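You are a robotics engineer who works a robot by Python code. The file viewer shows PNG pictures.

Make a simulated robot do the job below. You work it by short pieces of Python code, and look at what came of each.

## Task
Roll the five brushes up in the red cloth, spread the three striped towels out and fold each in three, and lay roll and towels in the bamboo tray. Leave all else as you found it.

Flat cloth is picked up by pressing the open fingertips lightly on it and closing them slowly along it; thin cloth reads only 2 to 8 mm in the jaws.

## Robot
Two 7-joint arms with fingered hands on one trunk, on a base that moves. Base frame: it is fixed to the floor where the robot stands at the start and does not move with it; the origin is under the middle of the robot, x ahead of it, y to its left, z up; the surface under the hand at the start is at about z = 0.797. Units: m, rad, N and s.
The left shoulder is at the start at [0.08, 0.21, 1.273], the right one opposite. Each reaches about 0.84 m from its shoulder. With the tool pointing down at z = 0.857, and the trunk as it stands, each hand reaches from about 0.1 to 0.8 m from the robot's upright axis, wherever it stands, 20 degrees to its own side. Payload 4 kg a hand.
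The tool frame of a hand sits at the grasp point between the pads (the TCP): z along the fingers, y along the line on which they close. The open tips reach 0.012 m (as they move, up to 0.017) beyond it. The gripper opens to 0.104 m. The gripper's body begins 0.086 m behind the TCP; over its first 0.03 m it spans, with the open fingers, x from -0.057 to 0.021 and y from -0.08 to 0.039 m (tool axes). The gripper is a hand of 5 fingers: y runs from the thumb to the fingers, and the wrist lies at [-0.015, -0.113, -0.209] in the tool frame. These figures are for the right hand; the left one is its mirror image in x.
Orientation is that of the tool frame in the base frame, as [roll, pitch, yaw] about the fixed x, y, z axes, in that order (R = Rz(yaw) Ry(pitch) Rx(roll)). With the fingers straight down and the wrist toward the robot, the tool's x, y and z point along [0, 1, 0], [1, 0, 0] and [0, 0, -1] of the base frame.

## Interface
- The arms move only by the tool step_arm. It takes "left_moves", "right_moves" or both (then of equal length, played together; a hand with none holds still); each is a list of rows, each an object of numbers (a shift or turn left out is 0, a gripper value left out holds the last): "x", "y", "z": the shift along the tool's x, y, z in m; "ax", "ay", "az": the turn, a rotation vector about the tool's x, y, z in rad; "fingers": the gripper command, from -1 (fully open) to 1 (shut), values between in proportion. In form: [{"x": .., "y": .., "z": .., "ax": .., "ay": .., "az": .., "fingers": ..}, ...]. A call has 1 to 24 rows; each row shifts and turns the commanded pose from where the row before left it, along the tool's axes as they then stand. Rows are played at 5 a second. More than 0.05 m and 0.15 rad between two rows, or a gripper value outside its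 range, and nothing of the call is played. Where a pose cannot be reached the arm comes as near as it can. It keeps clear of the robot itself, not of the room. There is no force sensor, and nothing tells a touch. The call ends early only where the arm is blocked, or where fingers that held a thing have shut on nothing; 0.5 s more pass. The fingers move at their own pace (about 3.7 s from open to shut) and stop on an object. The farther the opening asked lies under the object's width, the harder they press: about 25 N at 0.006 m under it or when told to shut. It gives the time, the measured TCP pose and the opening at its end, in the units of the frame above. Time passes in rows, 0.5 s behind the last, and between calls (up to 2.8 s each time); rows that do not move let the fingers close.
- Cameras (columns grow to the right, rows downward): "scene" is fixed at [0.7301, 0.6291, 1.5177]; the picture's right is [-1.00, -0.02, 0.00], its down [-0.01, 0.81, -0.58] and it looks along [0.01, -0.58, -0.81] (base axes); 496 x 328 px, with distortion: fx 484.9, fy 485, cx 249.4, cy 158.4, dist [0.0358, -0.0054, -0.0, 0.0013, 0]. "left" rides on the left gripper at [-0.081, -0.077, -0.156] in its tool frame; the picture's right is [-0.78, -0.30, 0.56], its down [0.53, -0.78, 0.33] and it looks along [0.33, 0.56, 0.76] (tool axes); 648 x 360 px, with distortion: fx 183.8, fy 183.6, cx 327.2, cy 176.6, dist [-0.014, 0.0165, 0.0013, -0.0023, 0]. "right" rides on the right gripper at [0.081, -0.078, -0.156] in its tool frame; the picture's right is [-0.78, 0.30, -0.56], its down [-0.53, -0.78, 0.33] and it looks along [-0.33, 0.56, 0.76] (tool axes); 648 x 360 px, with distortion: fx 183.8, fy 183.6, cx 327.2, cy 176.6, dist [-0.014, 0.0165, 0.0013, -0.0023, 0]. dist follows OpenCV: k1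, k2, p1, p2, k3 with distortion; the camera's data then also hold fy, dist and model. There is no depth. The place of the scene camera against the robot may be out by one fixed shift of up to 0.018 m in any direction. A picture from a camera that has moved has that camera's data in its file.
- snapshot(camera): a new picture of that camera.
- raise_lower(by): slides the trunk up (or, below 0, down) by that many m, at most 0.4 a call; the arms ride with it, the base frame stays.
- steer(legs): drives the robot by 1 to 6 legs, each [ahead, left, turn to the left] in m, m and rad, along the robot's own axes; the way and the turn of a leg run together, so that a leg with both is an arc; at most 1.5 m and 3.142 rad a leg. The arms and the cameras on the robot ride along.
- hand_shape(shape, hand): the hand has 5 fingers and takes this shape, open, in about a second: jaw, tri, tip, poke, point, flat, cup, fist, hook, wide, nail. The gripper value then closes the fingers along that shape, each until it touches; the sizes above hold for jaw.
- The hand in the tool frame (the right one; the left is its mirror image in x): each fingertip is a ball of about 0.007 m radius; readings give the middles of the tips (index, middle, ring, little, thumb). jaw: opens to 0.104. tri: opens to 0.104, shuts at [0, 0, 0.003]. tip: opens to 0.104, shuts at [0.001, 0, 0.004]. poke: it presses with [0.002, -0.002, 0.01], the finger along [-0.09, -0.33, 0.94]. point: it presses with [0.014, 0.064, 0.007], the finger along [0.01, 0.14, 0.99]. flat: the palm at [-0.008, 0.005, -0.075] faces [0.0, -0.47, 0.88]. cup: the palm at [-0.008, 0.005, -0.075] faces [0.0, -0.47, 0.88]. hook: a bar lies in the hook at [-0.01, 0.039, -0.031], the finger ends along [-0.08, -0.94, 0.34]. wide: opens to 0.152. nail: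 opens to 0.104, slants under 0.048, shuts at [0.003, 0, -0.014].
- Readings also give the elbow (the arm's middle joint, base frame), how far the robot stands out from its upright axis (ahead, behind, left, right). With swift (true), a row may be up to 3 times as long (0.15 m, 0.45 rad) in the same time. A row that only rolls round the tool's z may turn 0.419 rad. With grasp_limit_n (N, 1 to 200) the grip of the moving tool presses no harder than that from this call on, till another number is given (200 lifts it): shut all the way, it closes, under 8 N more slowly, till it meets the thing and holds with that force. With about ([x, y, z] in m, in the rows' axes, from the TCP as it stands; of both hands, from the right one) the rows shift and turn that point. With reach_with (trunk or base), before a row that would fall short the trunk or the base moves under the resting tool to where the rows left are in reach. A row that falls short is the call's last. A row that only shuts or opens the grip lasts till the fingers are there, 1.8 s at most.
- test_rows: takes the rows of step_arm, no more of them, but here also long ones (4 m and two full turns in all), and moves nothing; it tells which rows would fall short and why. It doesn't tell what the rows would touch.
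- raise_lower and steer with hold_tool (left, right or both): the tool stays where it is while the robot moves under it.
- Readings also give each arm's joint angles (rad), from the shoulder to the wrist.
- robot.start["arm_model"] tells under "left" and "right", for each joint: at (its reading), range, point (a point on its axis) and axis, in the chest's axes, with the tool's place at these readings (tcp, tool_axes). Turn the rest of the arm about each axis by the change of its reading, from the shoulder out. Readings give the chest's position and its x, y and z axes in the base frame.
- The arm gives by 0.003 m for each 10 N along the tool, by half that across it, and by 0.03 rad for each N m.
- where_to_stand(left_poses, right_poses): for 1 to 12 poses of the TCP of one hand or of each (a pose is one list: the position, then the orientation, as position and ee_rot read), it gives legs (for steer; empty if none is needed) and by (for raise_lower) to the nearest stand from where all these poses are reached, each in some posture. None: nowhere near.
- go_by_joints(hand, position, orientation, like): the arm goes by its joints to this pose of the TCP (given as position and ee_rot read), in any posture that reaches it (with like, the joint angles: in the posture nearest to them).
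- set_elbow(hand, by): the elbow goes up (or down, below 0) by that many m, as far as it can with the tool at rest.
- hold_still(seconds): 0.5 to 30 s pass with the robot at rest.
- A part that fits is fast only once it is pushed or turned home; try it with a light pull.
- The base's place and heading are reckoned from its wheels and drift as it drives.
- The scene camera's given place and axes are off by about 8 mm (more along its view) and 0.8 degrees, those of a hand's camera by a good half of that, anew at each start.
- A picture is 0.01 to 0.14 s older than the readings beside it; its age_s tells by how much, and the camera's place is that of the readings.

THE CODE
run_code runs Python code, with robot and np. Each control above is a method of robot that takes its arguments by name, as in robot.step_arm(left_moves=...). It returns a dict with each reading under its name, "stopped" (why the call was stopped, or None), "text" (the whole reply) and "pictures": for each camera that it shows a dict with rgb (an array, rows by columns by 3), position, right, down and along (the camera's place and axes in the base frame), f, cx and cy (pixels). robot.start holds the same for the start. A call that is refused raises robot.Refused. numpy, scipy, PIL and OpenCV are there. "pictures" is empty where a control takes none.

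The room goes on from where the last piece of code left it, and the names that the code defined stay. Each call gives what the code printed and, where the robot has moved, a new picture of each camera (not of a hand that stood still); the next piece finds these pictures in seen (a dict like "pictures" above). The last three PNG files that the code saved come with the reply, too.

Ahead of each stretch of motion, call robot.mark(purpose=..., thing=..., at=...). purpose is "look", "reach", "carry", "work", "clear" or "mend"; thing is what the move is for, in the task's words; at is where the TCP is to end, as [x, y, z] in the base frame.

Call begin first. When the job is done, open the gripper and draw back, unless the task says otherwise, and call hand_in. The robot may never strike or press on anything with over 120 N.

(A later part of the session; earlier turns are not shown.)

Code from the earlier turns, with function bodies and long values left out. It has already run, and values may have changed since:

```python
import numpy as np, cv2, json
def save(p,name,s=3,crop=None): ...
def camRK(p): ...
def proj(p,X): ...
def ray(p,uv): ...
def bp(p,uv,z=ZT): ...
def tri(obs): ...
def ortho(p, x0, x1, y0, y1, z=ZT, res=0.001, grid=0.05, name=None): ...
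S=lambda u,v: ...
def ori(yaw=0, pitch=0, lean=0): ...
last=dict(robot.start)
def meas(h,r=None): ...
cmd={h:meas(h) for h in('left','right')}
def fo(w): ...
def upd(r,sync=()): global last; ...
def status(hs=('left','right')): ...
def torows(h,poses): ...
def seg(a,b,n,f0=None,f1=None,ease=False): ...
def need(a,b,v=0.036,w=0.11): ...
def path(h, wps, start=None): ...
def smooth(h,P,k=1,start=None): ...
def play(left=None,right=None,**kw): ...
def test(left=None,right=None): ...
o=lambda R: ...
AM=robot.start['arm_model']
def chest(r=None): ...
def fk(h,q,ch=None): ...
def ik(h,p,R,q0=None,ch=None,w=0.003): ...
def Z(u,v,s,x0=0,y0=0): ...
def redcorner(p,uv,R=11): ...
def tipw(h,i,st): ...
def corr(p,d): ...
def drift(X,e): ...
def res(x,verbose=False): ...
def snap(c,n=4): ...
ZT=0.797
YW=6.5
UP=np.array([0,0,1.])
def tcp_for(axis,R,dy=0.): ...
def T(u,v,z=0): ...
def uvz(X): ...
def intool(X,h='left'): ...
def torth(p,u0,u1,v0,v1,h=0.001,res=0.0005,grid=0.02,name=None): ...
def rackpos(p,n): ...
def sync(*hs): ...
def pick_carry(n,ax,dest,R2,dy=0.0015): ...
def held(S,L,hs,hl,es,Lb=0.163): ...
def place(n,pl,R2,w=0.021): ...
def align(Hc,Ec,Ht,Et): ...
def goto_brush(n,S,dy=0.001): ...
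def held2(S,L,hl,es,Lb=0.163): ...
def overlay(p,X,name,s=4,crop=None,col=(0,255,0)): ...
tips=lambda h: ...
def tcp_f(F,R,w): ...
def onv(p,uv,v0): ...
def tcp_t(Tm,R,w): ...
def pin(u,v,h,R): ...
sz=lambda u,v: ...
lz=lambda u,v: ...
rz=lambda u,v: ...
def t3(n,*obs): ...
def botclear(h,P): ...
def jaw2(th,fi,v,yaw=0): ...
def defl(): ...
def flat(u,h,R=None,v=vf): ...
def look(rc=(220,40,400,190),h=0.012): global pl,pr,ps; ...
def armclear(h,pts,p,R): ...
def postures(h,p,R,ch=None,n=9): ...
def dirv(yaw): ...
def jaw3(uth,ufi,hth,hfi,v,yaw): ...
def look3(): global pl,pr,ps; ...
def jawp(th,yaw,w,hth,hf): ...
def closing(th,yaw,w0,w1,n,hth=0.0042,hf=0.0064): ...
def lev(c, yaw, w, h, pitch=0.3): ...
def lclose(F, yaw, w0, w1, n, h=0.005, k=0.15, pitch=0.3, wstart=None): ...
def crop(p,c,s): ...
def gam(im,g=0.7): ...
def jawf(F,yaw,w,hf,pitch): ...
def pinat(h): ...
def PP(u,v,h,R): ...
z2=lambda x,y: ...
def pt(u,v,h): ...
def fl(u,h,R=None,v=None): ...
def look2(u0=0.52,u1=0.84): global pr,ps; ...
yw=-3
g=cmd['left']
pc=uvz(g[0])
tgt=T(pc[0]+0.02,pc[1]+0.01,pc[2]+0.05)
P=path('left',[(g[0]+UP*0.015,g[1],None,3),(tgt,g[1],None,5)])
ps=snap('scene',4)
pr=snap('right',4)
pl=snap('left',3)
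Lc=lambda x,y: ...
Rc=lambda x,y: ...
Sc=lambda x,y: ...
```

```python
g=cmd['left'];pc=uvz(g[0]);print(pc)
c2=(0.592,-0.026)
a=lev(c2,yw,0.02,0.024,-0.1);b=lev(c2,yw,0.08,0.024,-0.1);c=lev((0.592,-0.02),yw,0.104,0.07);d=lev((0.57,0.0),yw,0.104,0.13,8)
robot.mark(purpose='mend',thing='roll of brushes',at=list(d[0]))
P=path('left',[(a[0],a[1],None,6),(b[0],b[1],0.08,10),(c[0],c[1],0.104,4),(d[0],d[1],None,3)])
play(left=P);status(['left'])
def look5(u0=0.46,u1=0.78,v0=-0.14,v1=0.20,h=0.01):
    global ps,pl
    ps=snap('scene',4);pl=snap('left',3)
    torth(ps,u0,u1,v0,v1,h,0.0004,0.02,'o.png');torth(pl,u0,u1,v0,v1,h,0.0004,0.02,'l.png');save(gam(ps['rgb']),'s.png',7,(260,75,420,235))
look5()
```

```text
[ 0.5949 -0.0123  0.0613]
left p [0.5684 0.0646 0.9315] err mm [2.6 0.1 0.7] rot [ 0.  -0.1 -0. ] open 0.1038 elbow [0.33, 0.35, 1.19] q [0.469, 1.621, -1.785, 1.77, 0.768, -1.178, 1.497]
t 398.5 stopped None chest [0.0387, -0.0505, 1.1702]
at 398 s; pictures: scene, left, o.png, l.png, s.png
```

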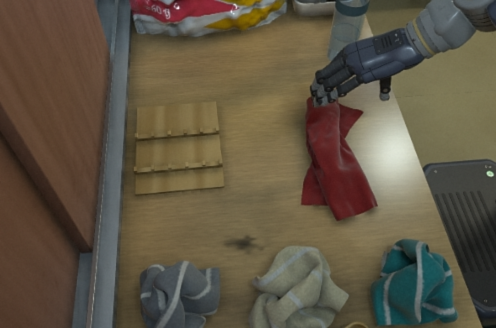

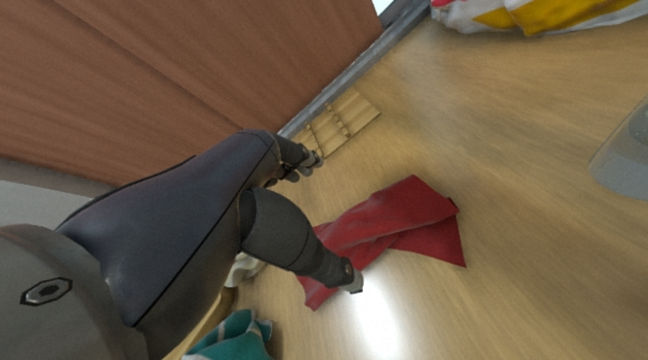

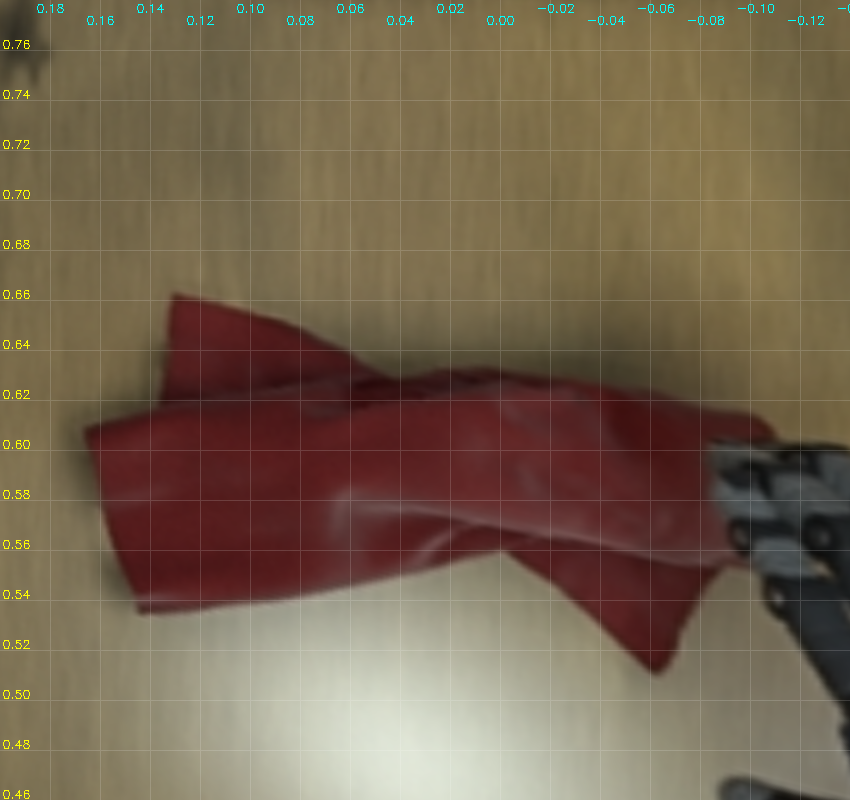

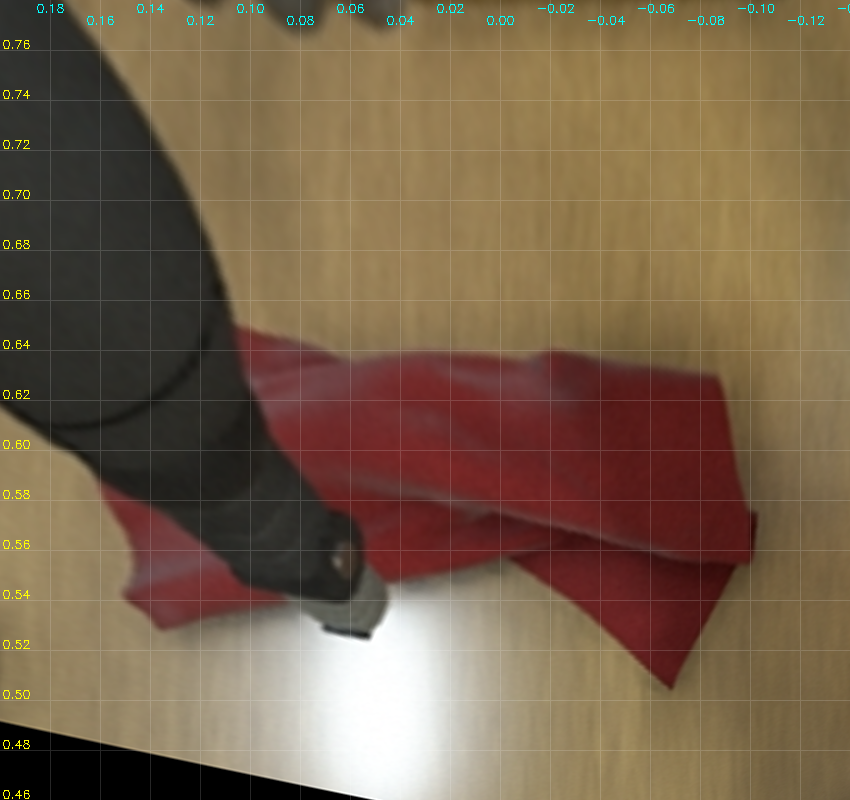

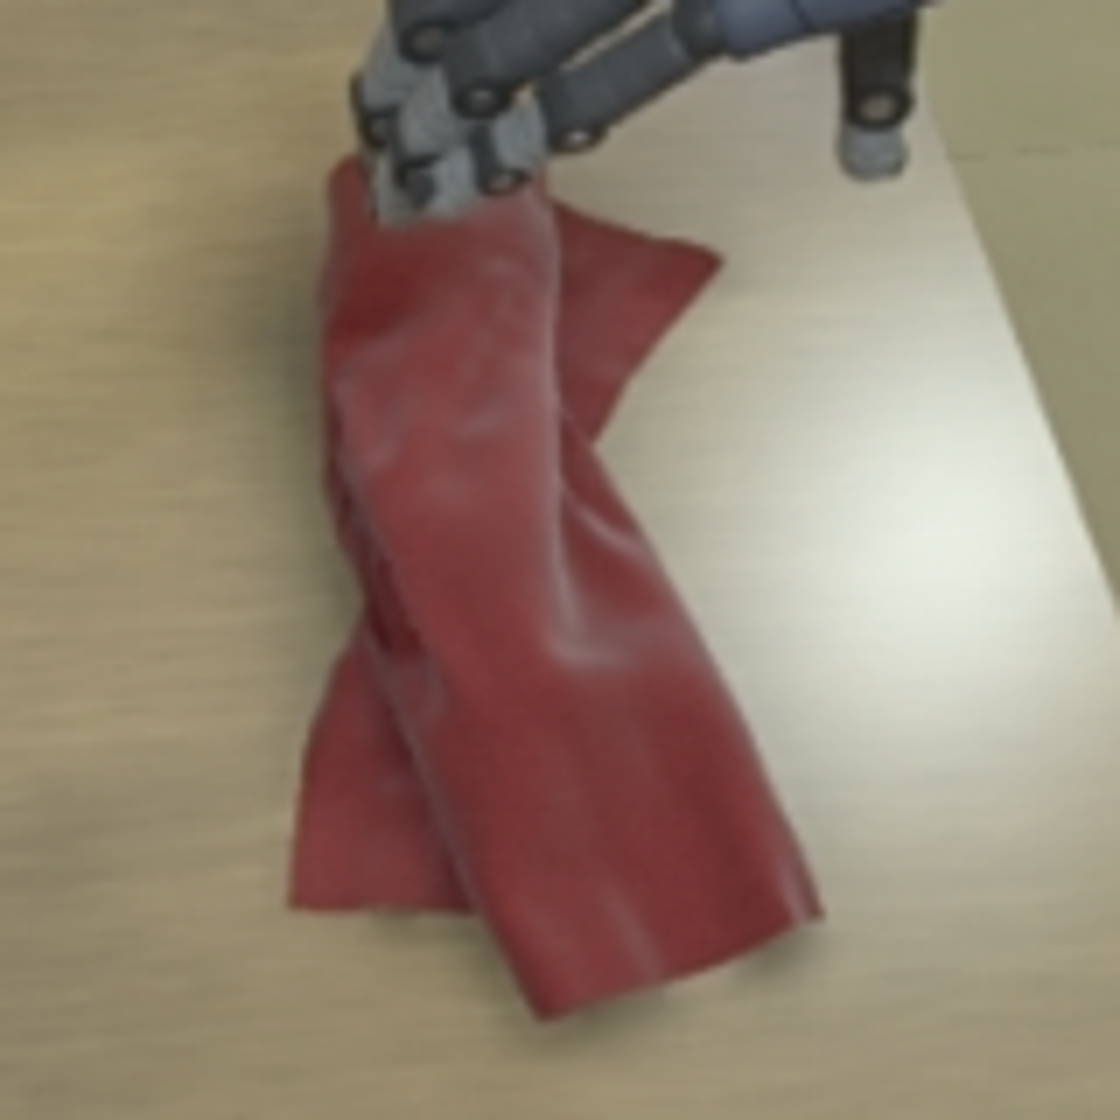

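```python
q=np.array(last['left_joint angles']);print(q)
cc=(0.598,0.02)
P=[]
for y in range(-15,-196,-15):
    p,R,_=lev(cc,y,0.104,0.10);P.append((p,R,None))
r=test(left=P)
```

```text
[ 0.469  1.621 -1.785  1.77   0.768 -1.178  1.497]
left hand would fall short: row 10, 11, 12, 13 (row 10: joint 4 at its end (1 is at the shoulder); short by 0.002 m and 0.07 rad; no clear posture reaches the last pose from here; it does with the base 0.1 m ahead and 0.0 to the left; it does with the tool turned by [-0.07, -0.524, 0.0] rad about the base axes; with reach_with the robot looks for a place from which the rows are in reach)
left fingertips at the last pose, as now bent (base frame): [[0.537, 0.102, 0.899], [0.534, 0.085, 0.898], [0.531, 0.069, 0.901], [0.532, 0.053, 0.921], [0.653, 0.079, 0.9]]
at 398 s; pictures: scene
```

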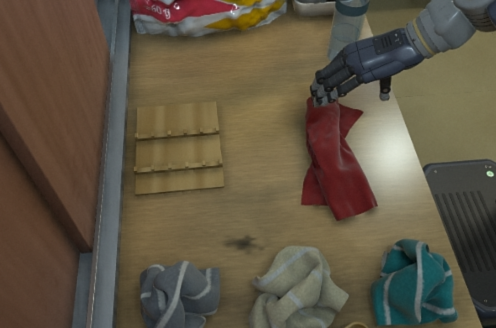

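```python
def sim(h,P,q0=None,verbose=True):
    q=np.array(q0 if q0 is not None else last[h+'_joint angles'],float);lo,hi=np.array(AM[h]['range']).T
    worst=0;mc=9;marg=9;el=9
    for p,R,_ in P:
        q,e,er,pts=ik(h,p,R,q);worst=max(worst,e);mc=min(mc,armclear(h,pts,p,R));marg=min(marg,(q-lo).min(),(hi-q).min());el=min(el,pts[3][2]-ZT)
    if verbose: print('err %.4f bottle %.3f margin %.2f elbow_h %.2f q'%(worst,mc,marg,el),q.round(2))
    return q
def turnrows(c0,c1,y0,y1,w,h,n,pitch=0.3):
    return [lev(np.array(c0)+(np.array(c1)-np.array(c0))*t,y0+(y1-y0)*t,w,h,pitch)[:2]+(None,) for t in np.linspace(0,1,n+1)[1:]]
for y1 in (45,55,65):
    P=[lev((0.597,0.015),-2,0.1,0.009)]+turnrows((0.597,0.015),(0.575,0.04),-2,y1,0.05,0.009,10)
    q=sim('left',P);print(botclear('left',P));test(left=P)
    P2=turnrows((0.575,0.04),(0.575,0.04),y1,y1-180,0.1,0.08,12)+turnrows((0.575,0.04),(0.55,0.045),y1-180,0,0.05,0.009,12)
    sim('left',P2,q)
```

```text
err 0.0000 bottle 0.132 margin 0.44 elbow_h 0.30 q [ 0.24  1.31 -1.81  1.35  0.76 -1.56  2.04]
0.104
every row is in reach
left fingertips at the last pose, as now bent (base frame): [[0.611, 0.147, 0.808], [0.598, 0.158, 0.807], [0.585, 0.169, 0.81], [0.571, 0.176, 0.83], [0.533, 0.059, 0.809]]
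err 0.0000 bottle 0.161 margin 0.27 elbow_h 0.19 q [ 0.66  0.92 -1.58  1.67  0.37 -1.28  1.06]
err 0.0000 bottle 0.115 margin 0.35 elbow_h 0.30 q [ 0.18  1.3  -1.77  1.26  0.81 -1.65  2.14]
0.102
every row is in reach
left fingertips at the last pose, as now bent (base frame): [[0.603, 0.154, 0.808], [0.588, 0.162, 0.807], [0.574, 0.171, 0.81], [0.559, 0.175, 0.83], [0.541, 0.053, 0.809]]
err 0.0000 bottle 0.142 margin 0.37 elbow_h 0.19 q [ 0.66  0.93 -1.59  1.67  0.37 -1.28  1.07]
err 0.0000 bottle 0.102 margin 0.28 elbow_h 0.29 q [ 0.12  1.28 -1.72  1.16  0.85 -1.73  2.24]
0.092
every row is in reach
left fingertips at the last pose, as now bent (base frame): [[0.594, 0.159, 0.808], [0.578, 0.164, 0.807], [0.562, 0.171, 0.81], [0.547, 0.173, 0.83], [0.551, 0.049, 0.809]]
err 0.0000 bottle 0.124 margin 0.27 elbow_h 0.20 q [ 0.66  0.94 -1.59  1.67  0.38 -1.27  1.08]
at 398 s; pictures: scene
```

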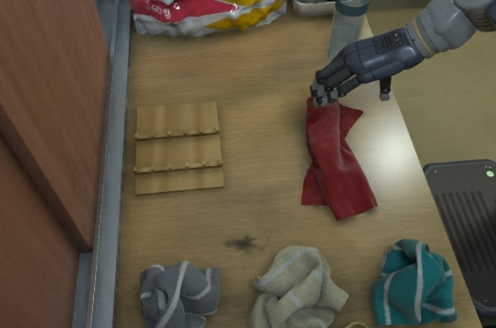

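```python
yw=-2;C=np.array([0.594,0.016])
a=lev(C,yw,0.1,0.06);b=lev(C,yw,0.1,0.0092,0)
robot.mark(purpose='mend',thing='roll of brushes',at=list(b[0]))
P=path('left',[(a[0],a[1],0.1,3),(b[0],b[1],0.1,4)])
P+=[lev(C+np.array([0.004,0])*t,yw,0.1-0.054*t,0.009,0) for t in np.linspace(0,1,11)[1:]]
P+=[P[-1]]
play(left=P,grasp_limit_n=8);status(['left']);print([uvz(t).round(4) for t in tips('left')])
C1=C+np.array([0.004,0]);C2=np.array([0.58,0.035])
P=turnrows(C1,C2,yw,60,0.046,0.009,12,0)
play(left=P);status(['left']);look5(0.42,0.76)
```

```text
left p [0.5954 0.0833 0.8109] err mm [ 3.1 -0.3  1.1] rot [-0.3 -0.2  0.3] open 0.0384 elbow [0.338, 0.334, 1.128] q [0.414, 1.401, -1.93, 1.452, 0.738, -0.962, 1.395]
t 404.8 stopped None chest [0.0387, -0.0504, 1.171]
[array([0.6285, 0.0085, 0.0114]), array([0.6286, 0.0251, 0.0109]), array([0.6245, 0.0418, 0.0128]), array([0.6279, 0.0565, 0.0255]), array([0.5768, 0.0163, 0.0104])]
left p [0.5742 0.1002 0.8111] err mm [ 1.9 -0.2  1.3] rot [ 0.  -0.1 -0.1] open 0.0396 elbow [0.368, 0.256, 1.092] q [0.126, 1.297, -1.735, 1.178, 0.836, -1.688, 2.185]
t 407.7 stopped None chest [0.0388, -0.0508, 1.1701]
at 408 s; pictures: scene, left, o.png, l.png, s.png
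```

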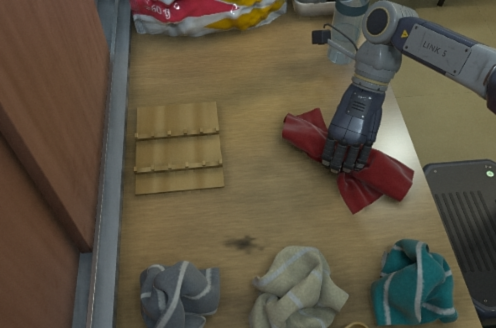

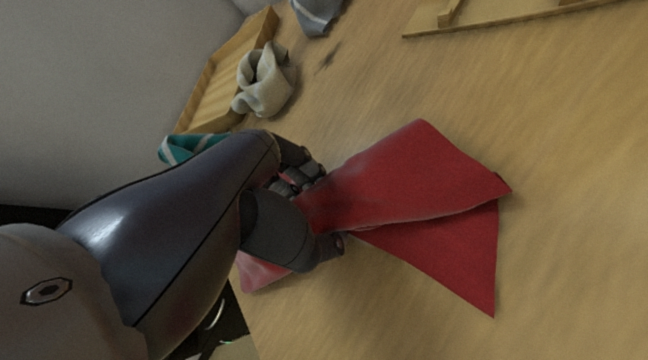

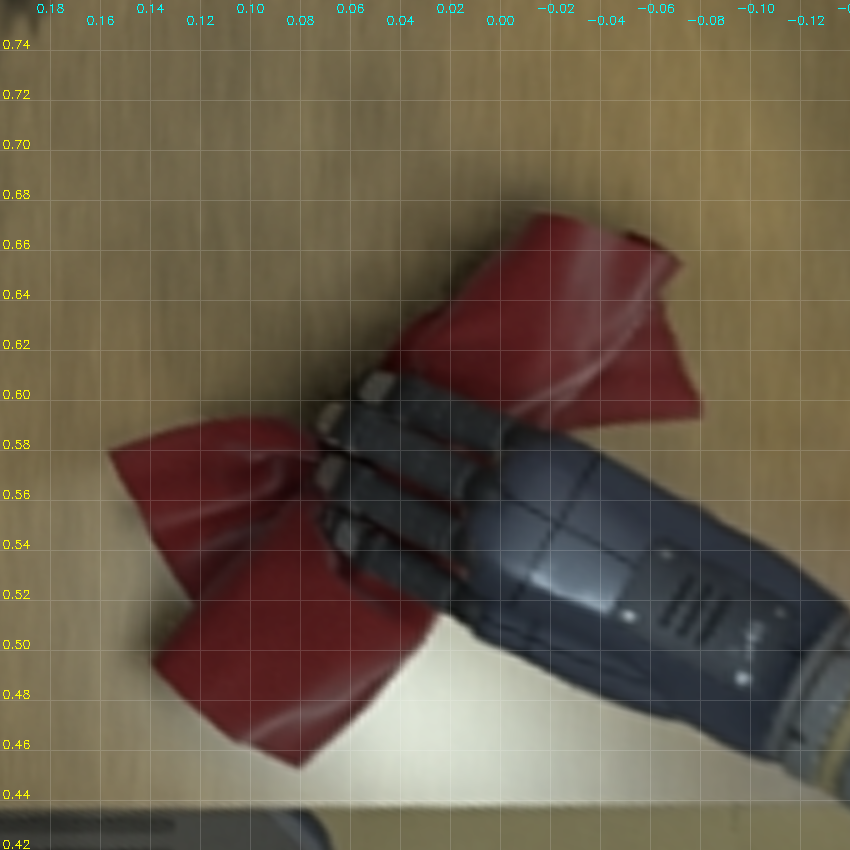

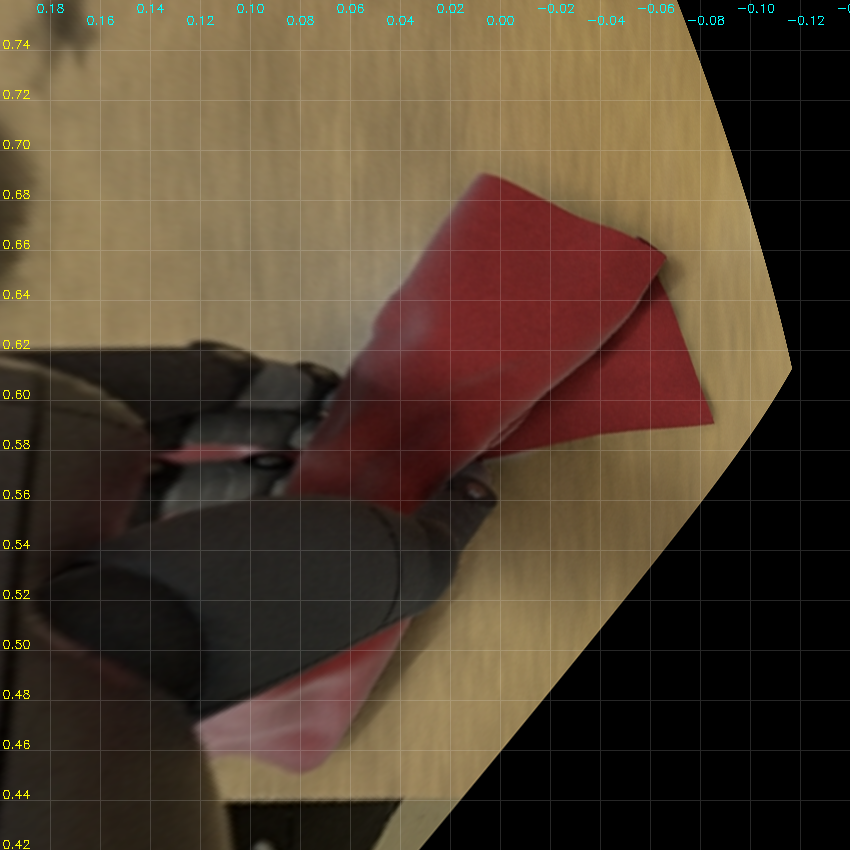

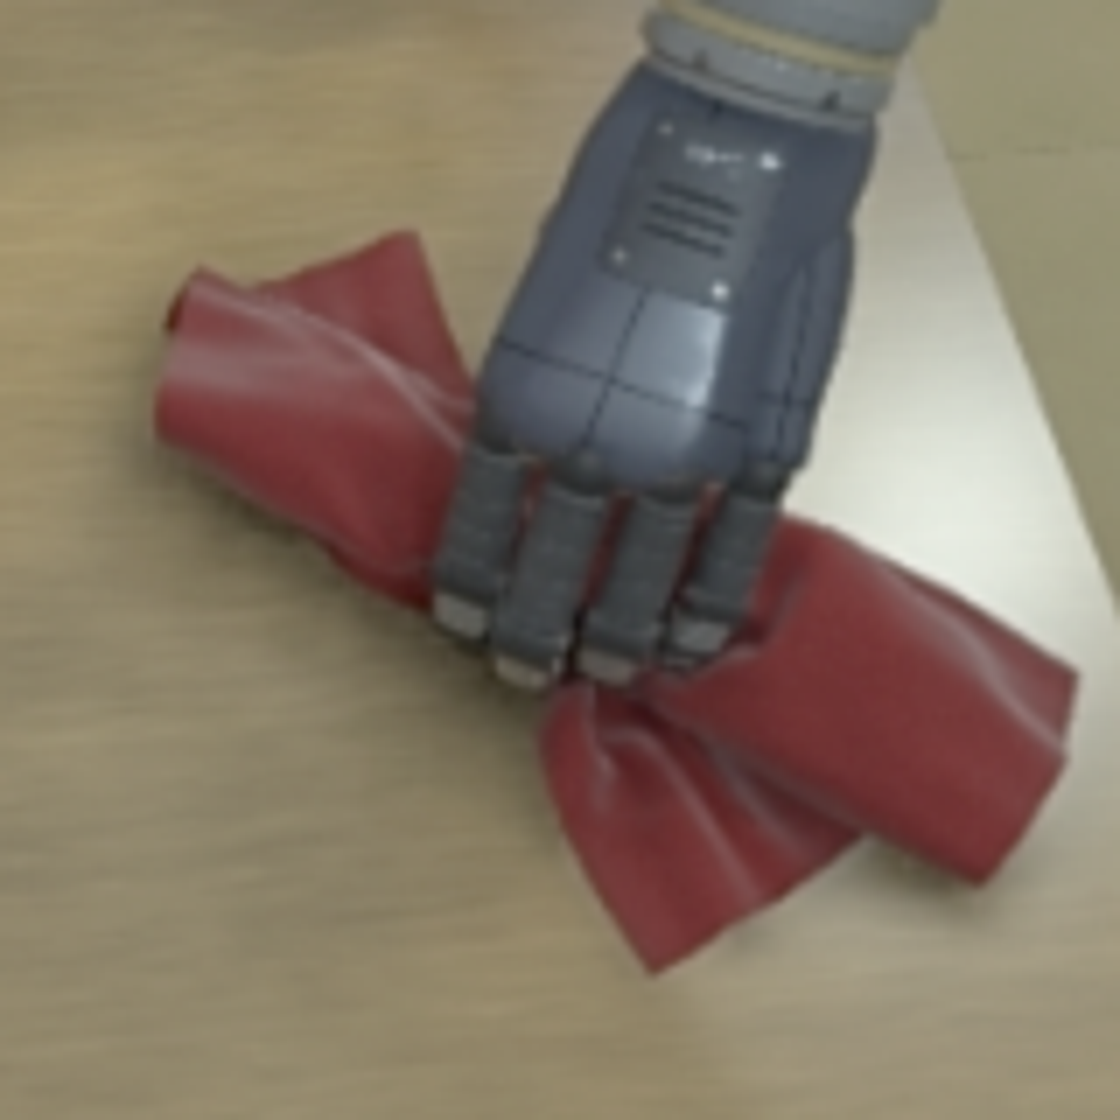

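```python
ax_=dirv(58+90)
C3=C2+ax_*0.012
P=[lev(C2,60,w,0.0095,0) for w in np.linspace(0.046,0.088,8)[1:]]
up_=lev(C2,57,0.095,0.05);P+=path('left',[(up_[0],up_[1],0.098,3)],start=P[-1][:2])
n=10
for i in range(1,n+1):
    t=i/n;g=lev(C2+(C3-C2)*t,57-179*t,0.098,0.05+0.02*np.sin(np.pi*min(1,t*1.0))**0.5,0.3);P.append(g)
robot.mark(purpose='mend',thing='roll of brushes',at=list(P[-1][0]))
P0_=P
```

```text
at 408 s; pictures: none, as the robot has not moved
```

```python
P=[lev(C2,60,w,0.0095,0) for w in np.linspace(0.046,0.088,8)[1:]]
P+=[lev(C2,59,0.098,0.028,0),lev(C2+(C3-C2)*0.5,56,0.098,0.052,0),lev(C3,48,0.098,0.07,0)]
P+=[lev(C3,y,0.098,0.07,0) for y in np.linspace(48,-112,9)[1:]]
P+=[lev(C3,-119,0.098,0.058,0),lev(C3,-122,0.098,0.04,0)]
robot.mark(purpose='mend',thing='roll of brushes',at=list(P[-1][0]))
sim('left',P);r=test(left=P)
if r['text'].startswith('every'):
    play(left=P);status(['left']);print([uvz(t).round(4) for t in tips('left')]);look5(0.42,0.76)
```

```text
err 0.0000 bottle 0.104 margin 0.27 elbow_h 0.29 q [ 0.32  1.3  -1.48  0.72  1.96 -1.55 -1.78]
every row is in reach
left fingertips at the last pose, as now bent (base frame): [[0.547, 0.083, 0.838], [0.563, 0.077, 0.839], [0.579, 0.074, 0.841], [0.592, 0.066, 0.854], [0.575, 0.129, 0.839]]
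left p [0.5637 0.1052 0.842 ] err mm [ 2.2 -0.4  1.2] rot [-0.3 -0.2  0.1] open 0.0942 elbow [0.345, 0.306, 1.089] q [0.314, 1.304, -1.48, 0.719, 1.969, -1.552, -1.778]
t 414.2 stopped None chest [0.0391, -0.0504, 1.1701]
[array([ 0.5365, -0.0033,  0.0411]), array([ 0.5513, -0.0126,  0.0408]), array([ 0.5664, -0.0219,  0.0448]), array([ 0.5788, -0.0286,  0.0641]), array([0.6015, 0.0884, 0.0429])]
at 414 s; pictures: scene, left, o.png, l.png, s.png
```

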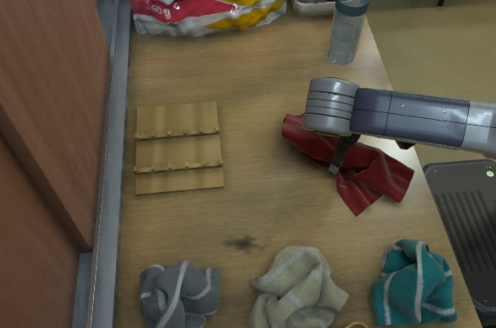

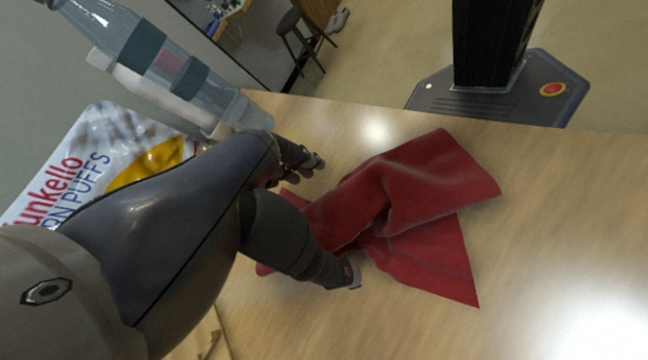

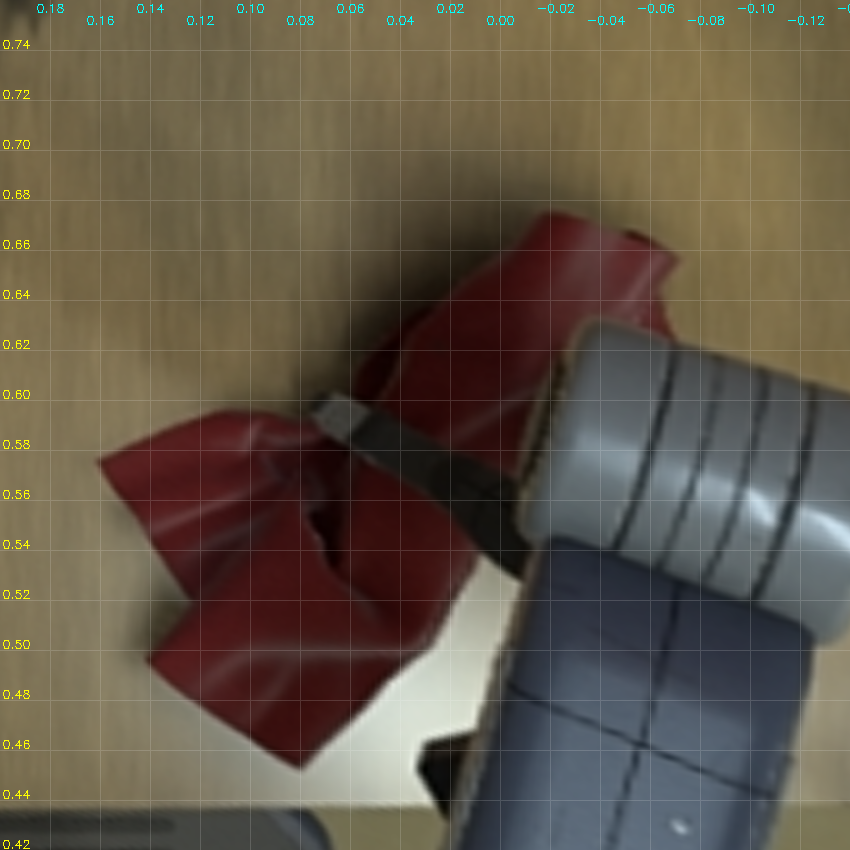

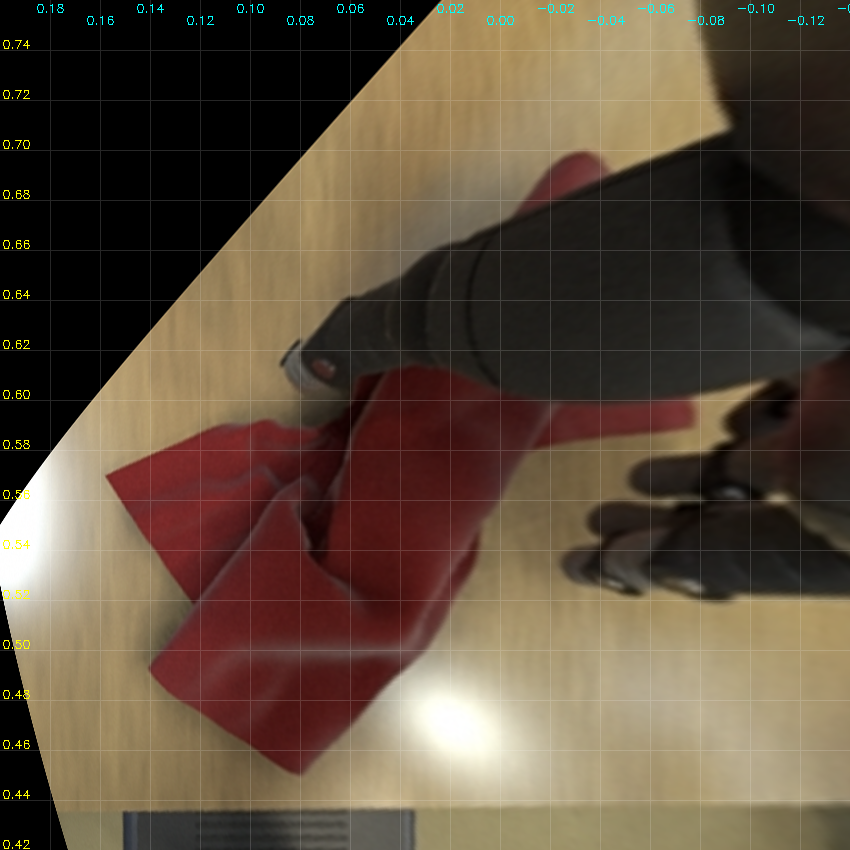

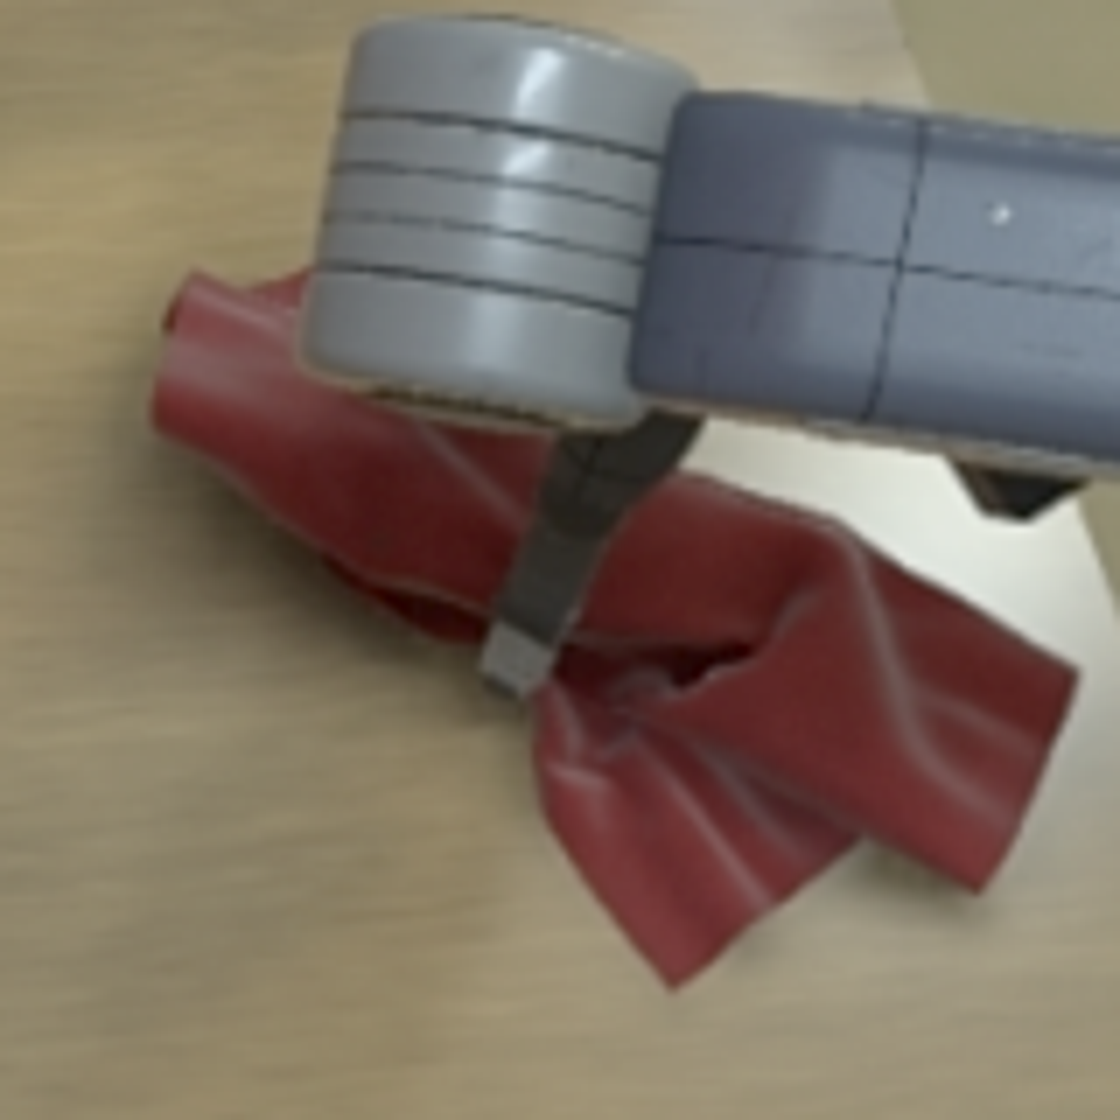

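```python
C3=np.array([0.570,0.034]);y0=-118
P=[lev(C3,-120,0.098,0.028,0),lev(C3,y0,0.098,0.017,0),lev(C3,y0,0.096,0.0095,0)]
P+=[lev(C3,y0,w,0.0092,0) for w in np.linspace(0.096,0.046,10)[1:]];P+=[P[-1]]
C4=np.array([0.555,0.048])
P+=turnrows(C3,C4,y0,4,0.046,0.0092,20,0)
robot.mark(purpose='mend',thing='roll of brushes',at=list(P[-1][0]))
sim('left',P);r=test(left=P)
if r['text'].startswith('every'):
    play(left=P);status(['left']);print([uvz(t).round(4) for t in tips('left')]);look5(0.42,0.76)
```

```text
err 0.0000 bottle 0.209 margin 0.50 elbow_h 0.21 q [ 0.63  0.98 -1.61  1.65  0.39 -1.3   1.17]
every row is in reach
left fingertips at the last pose, as now bent (base frame): [[0.605, 0.115, 0.807], [0.602, 0.131, 0.807], [0.599, 0.148, 0.811], [0.595, 0.163, 0.829], [0.494, 0.1, 0.809]]
left p [0.5485 0.1109 0.8112] err mm [2.5 0.4 1.2] rot [-0.3 -0.3 -0.1] open 0.0399 elbow [0.275, 0.362, 1.034] q [0.623, 1.089, -1.702, 1.655, 0.457, -1.253, 1.279]
t 424.8 stopped None chest [0.0384, -0.0504, 1.1707]
[array([0.585 , 0.0442, 0.0102]), array([0.584 , 0.0609, 0.0105]), array([0.5763, 0.0767, 0.0124]), array([0.5778, 0.0916, 0.0267]), array([0.5318, 0.0469, 0.0122])]
at 425 s; pictures: scene, left, o.png, l.png, s.png
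```

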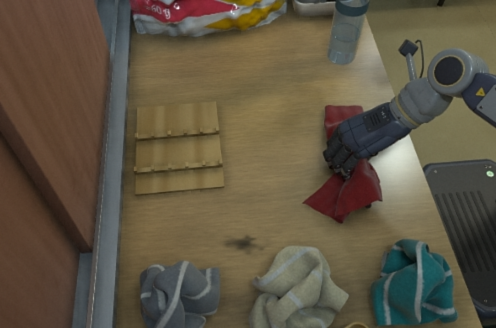

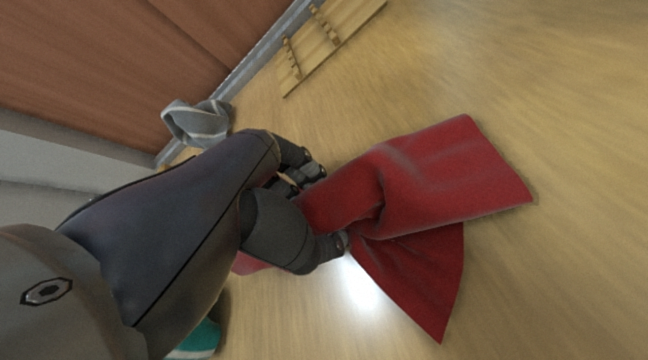

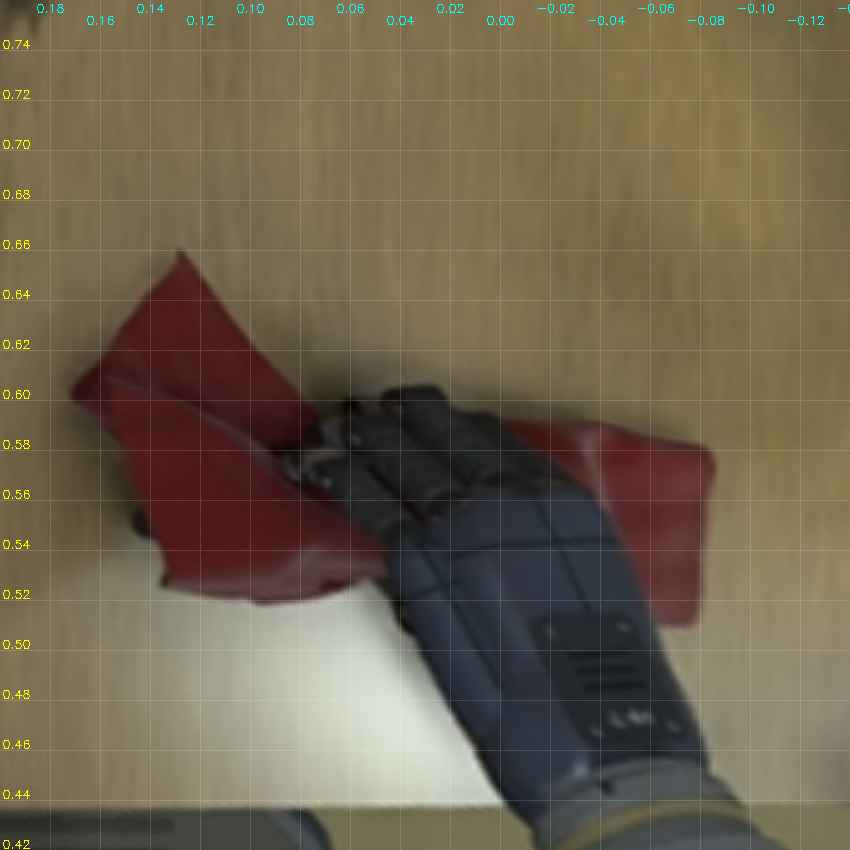

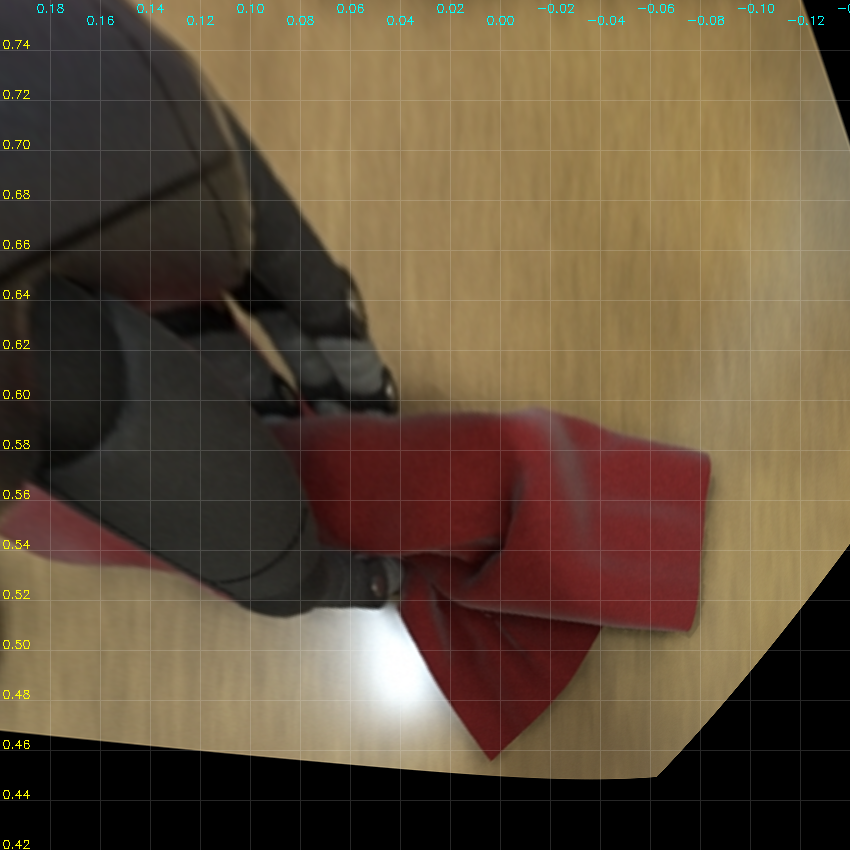

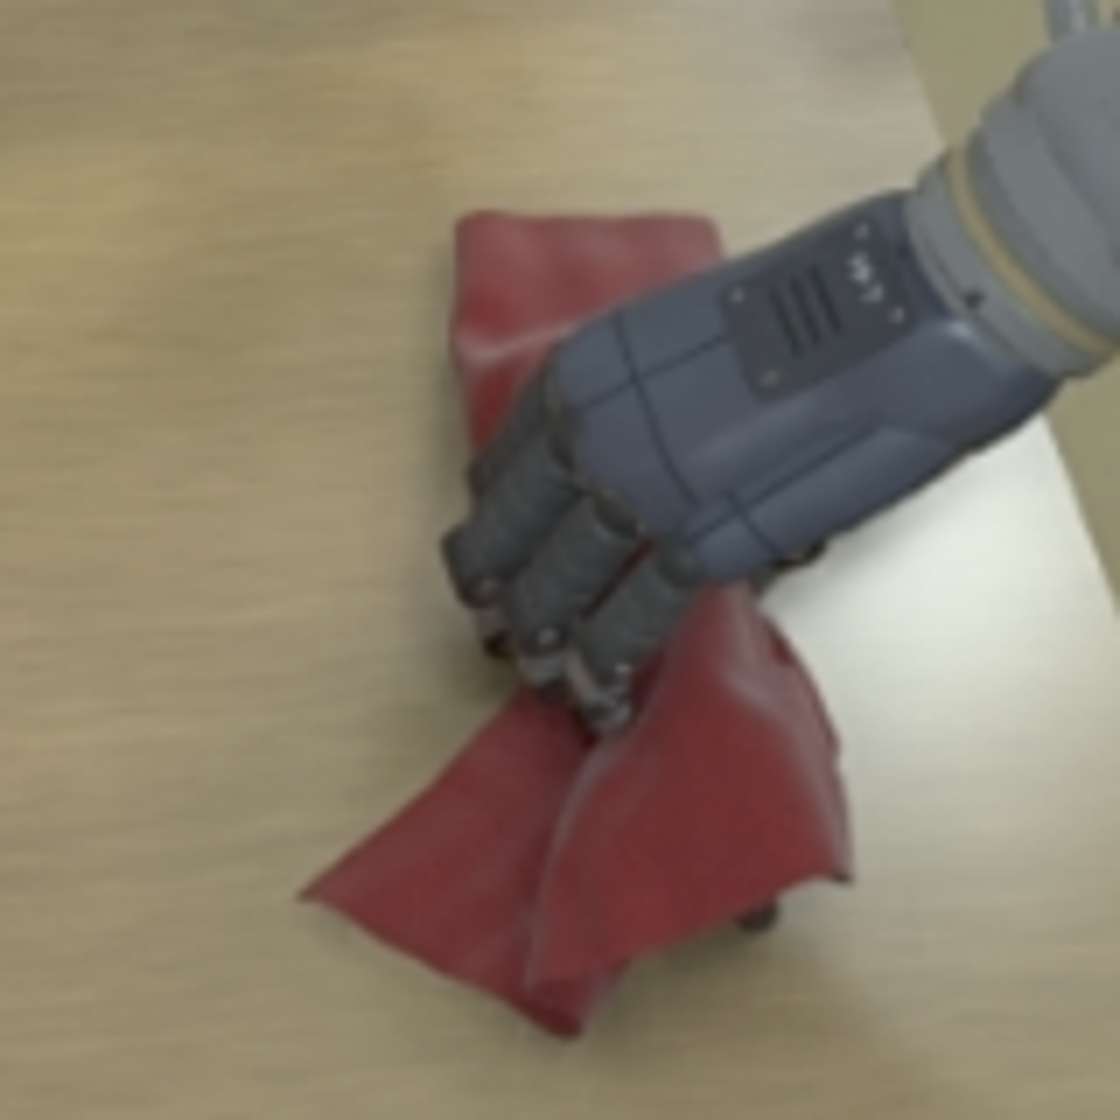

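```python
P=[lev(C4,4,w,0.0105,0) for w in np.linspace(0.046,0.085,7)[1:]]
P+=[lev(C4,4,0.095,0.03,0),lev(C4,3,0.095,0.058,3)]
vf=0.05;Rs=ori(YW+1,28)
P+=path('left',[(T(0.51,0.05,0.085),ori(YW+1,20),None,3)],start=P[-1][:2])
robot.mark(purpose='mend',thing='red cloth with the five brushes',at=list(P[-1][0]))
r=test(left=P)
play(left=P);upd(robot.hand_shape(shape='flat',hand='left'));status(['left']);look5(0.42,0.76)
```

```text
every row is in reach
left fingertips at the last pose, as now bent (base frame): [[0.531, 0.105, 0.889], [0.529, 0.122, 0.889], [0.52, 0.137, 0.889], [0.516, 0.152, 0.903], [0.48, 0.105, 0.872]]
left p [0.5036 0.1082 0.8835] err mm [2.5 0.8 1.5] rot [ 0.1 -0.   0.1] open 0.0 elbow [0.246, 0.39, 1.041] q [0.777, 1.105, -1.887, 2.063, 0.023, -1.396, 1.494]
t 430.1 stopped None chest [0.0381, -0.0502, 1.1703]
at 430 s; pictures: scene, left, o.png, l.png, s.png
```

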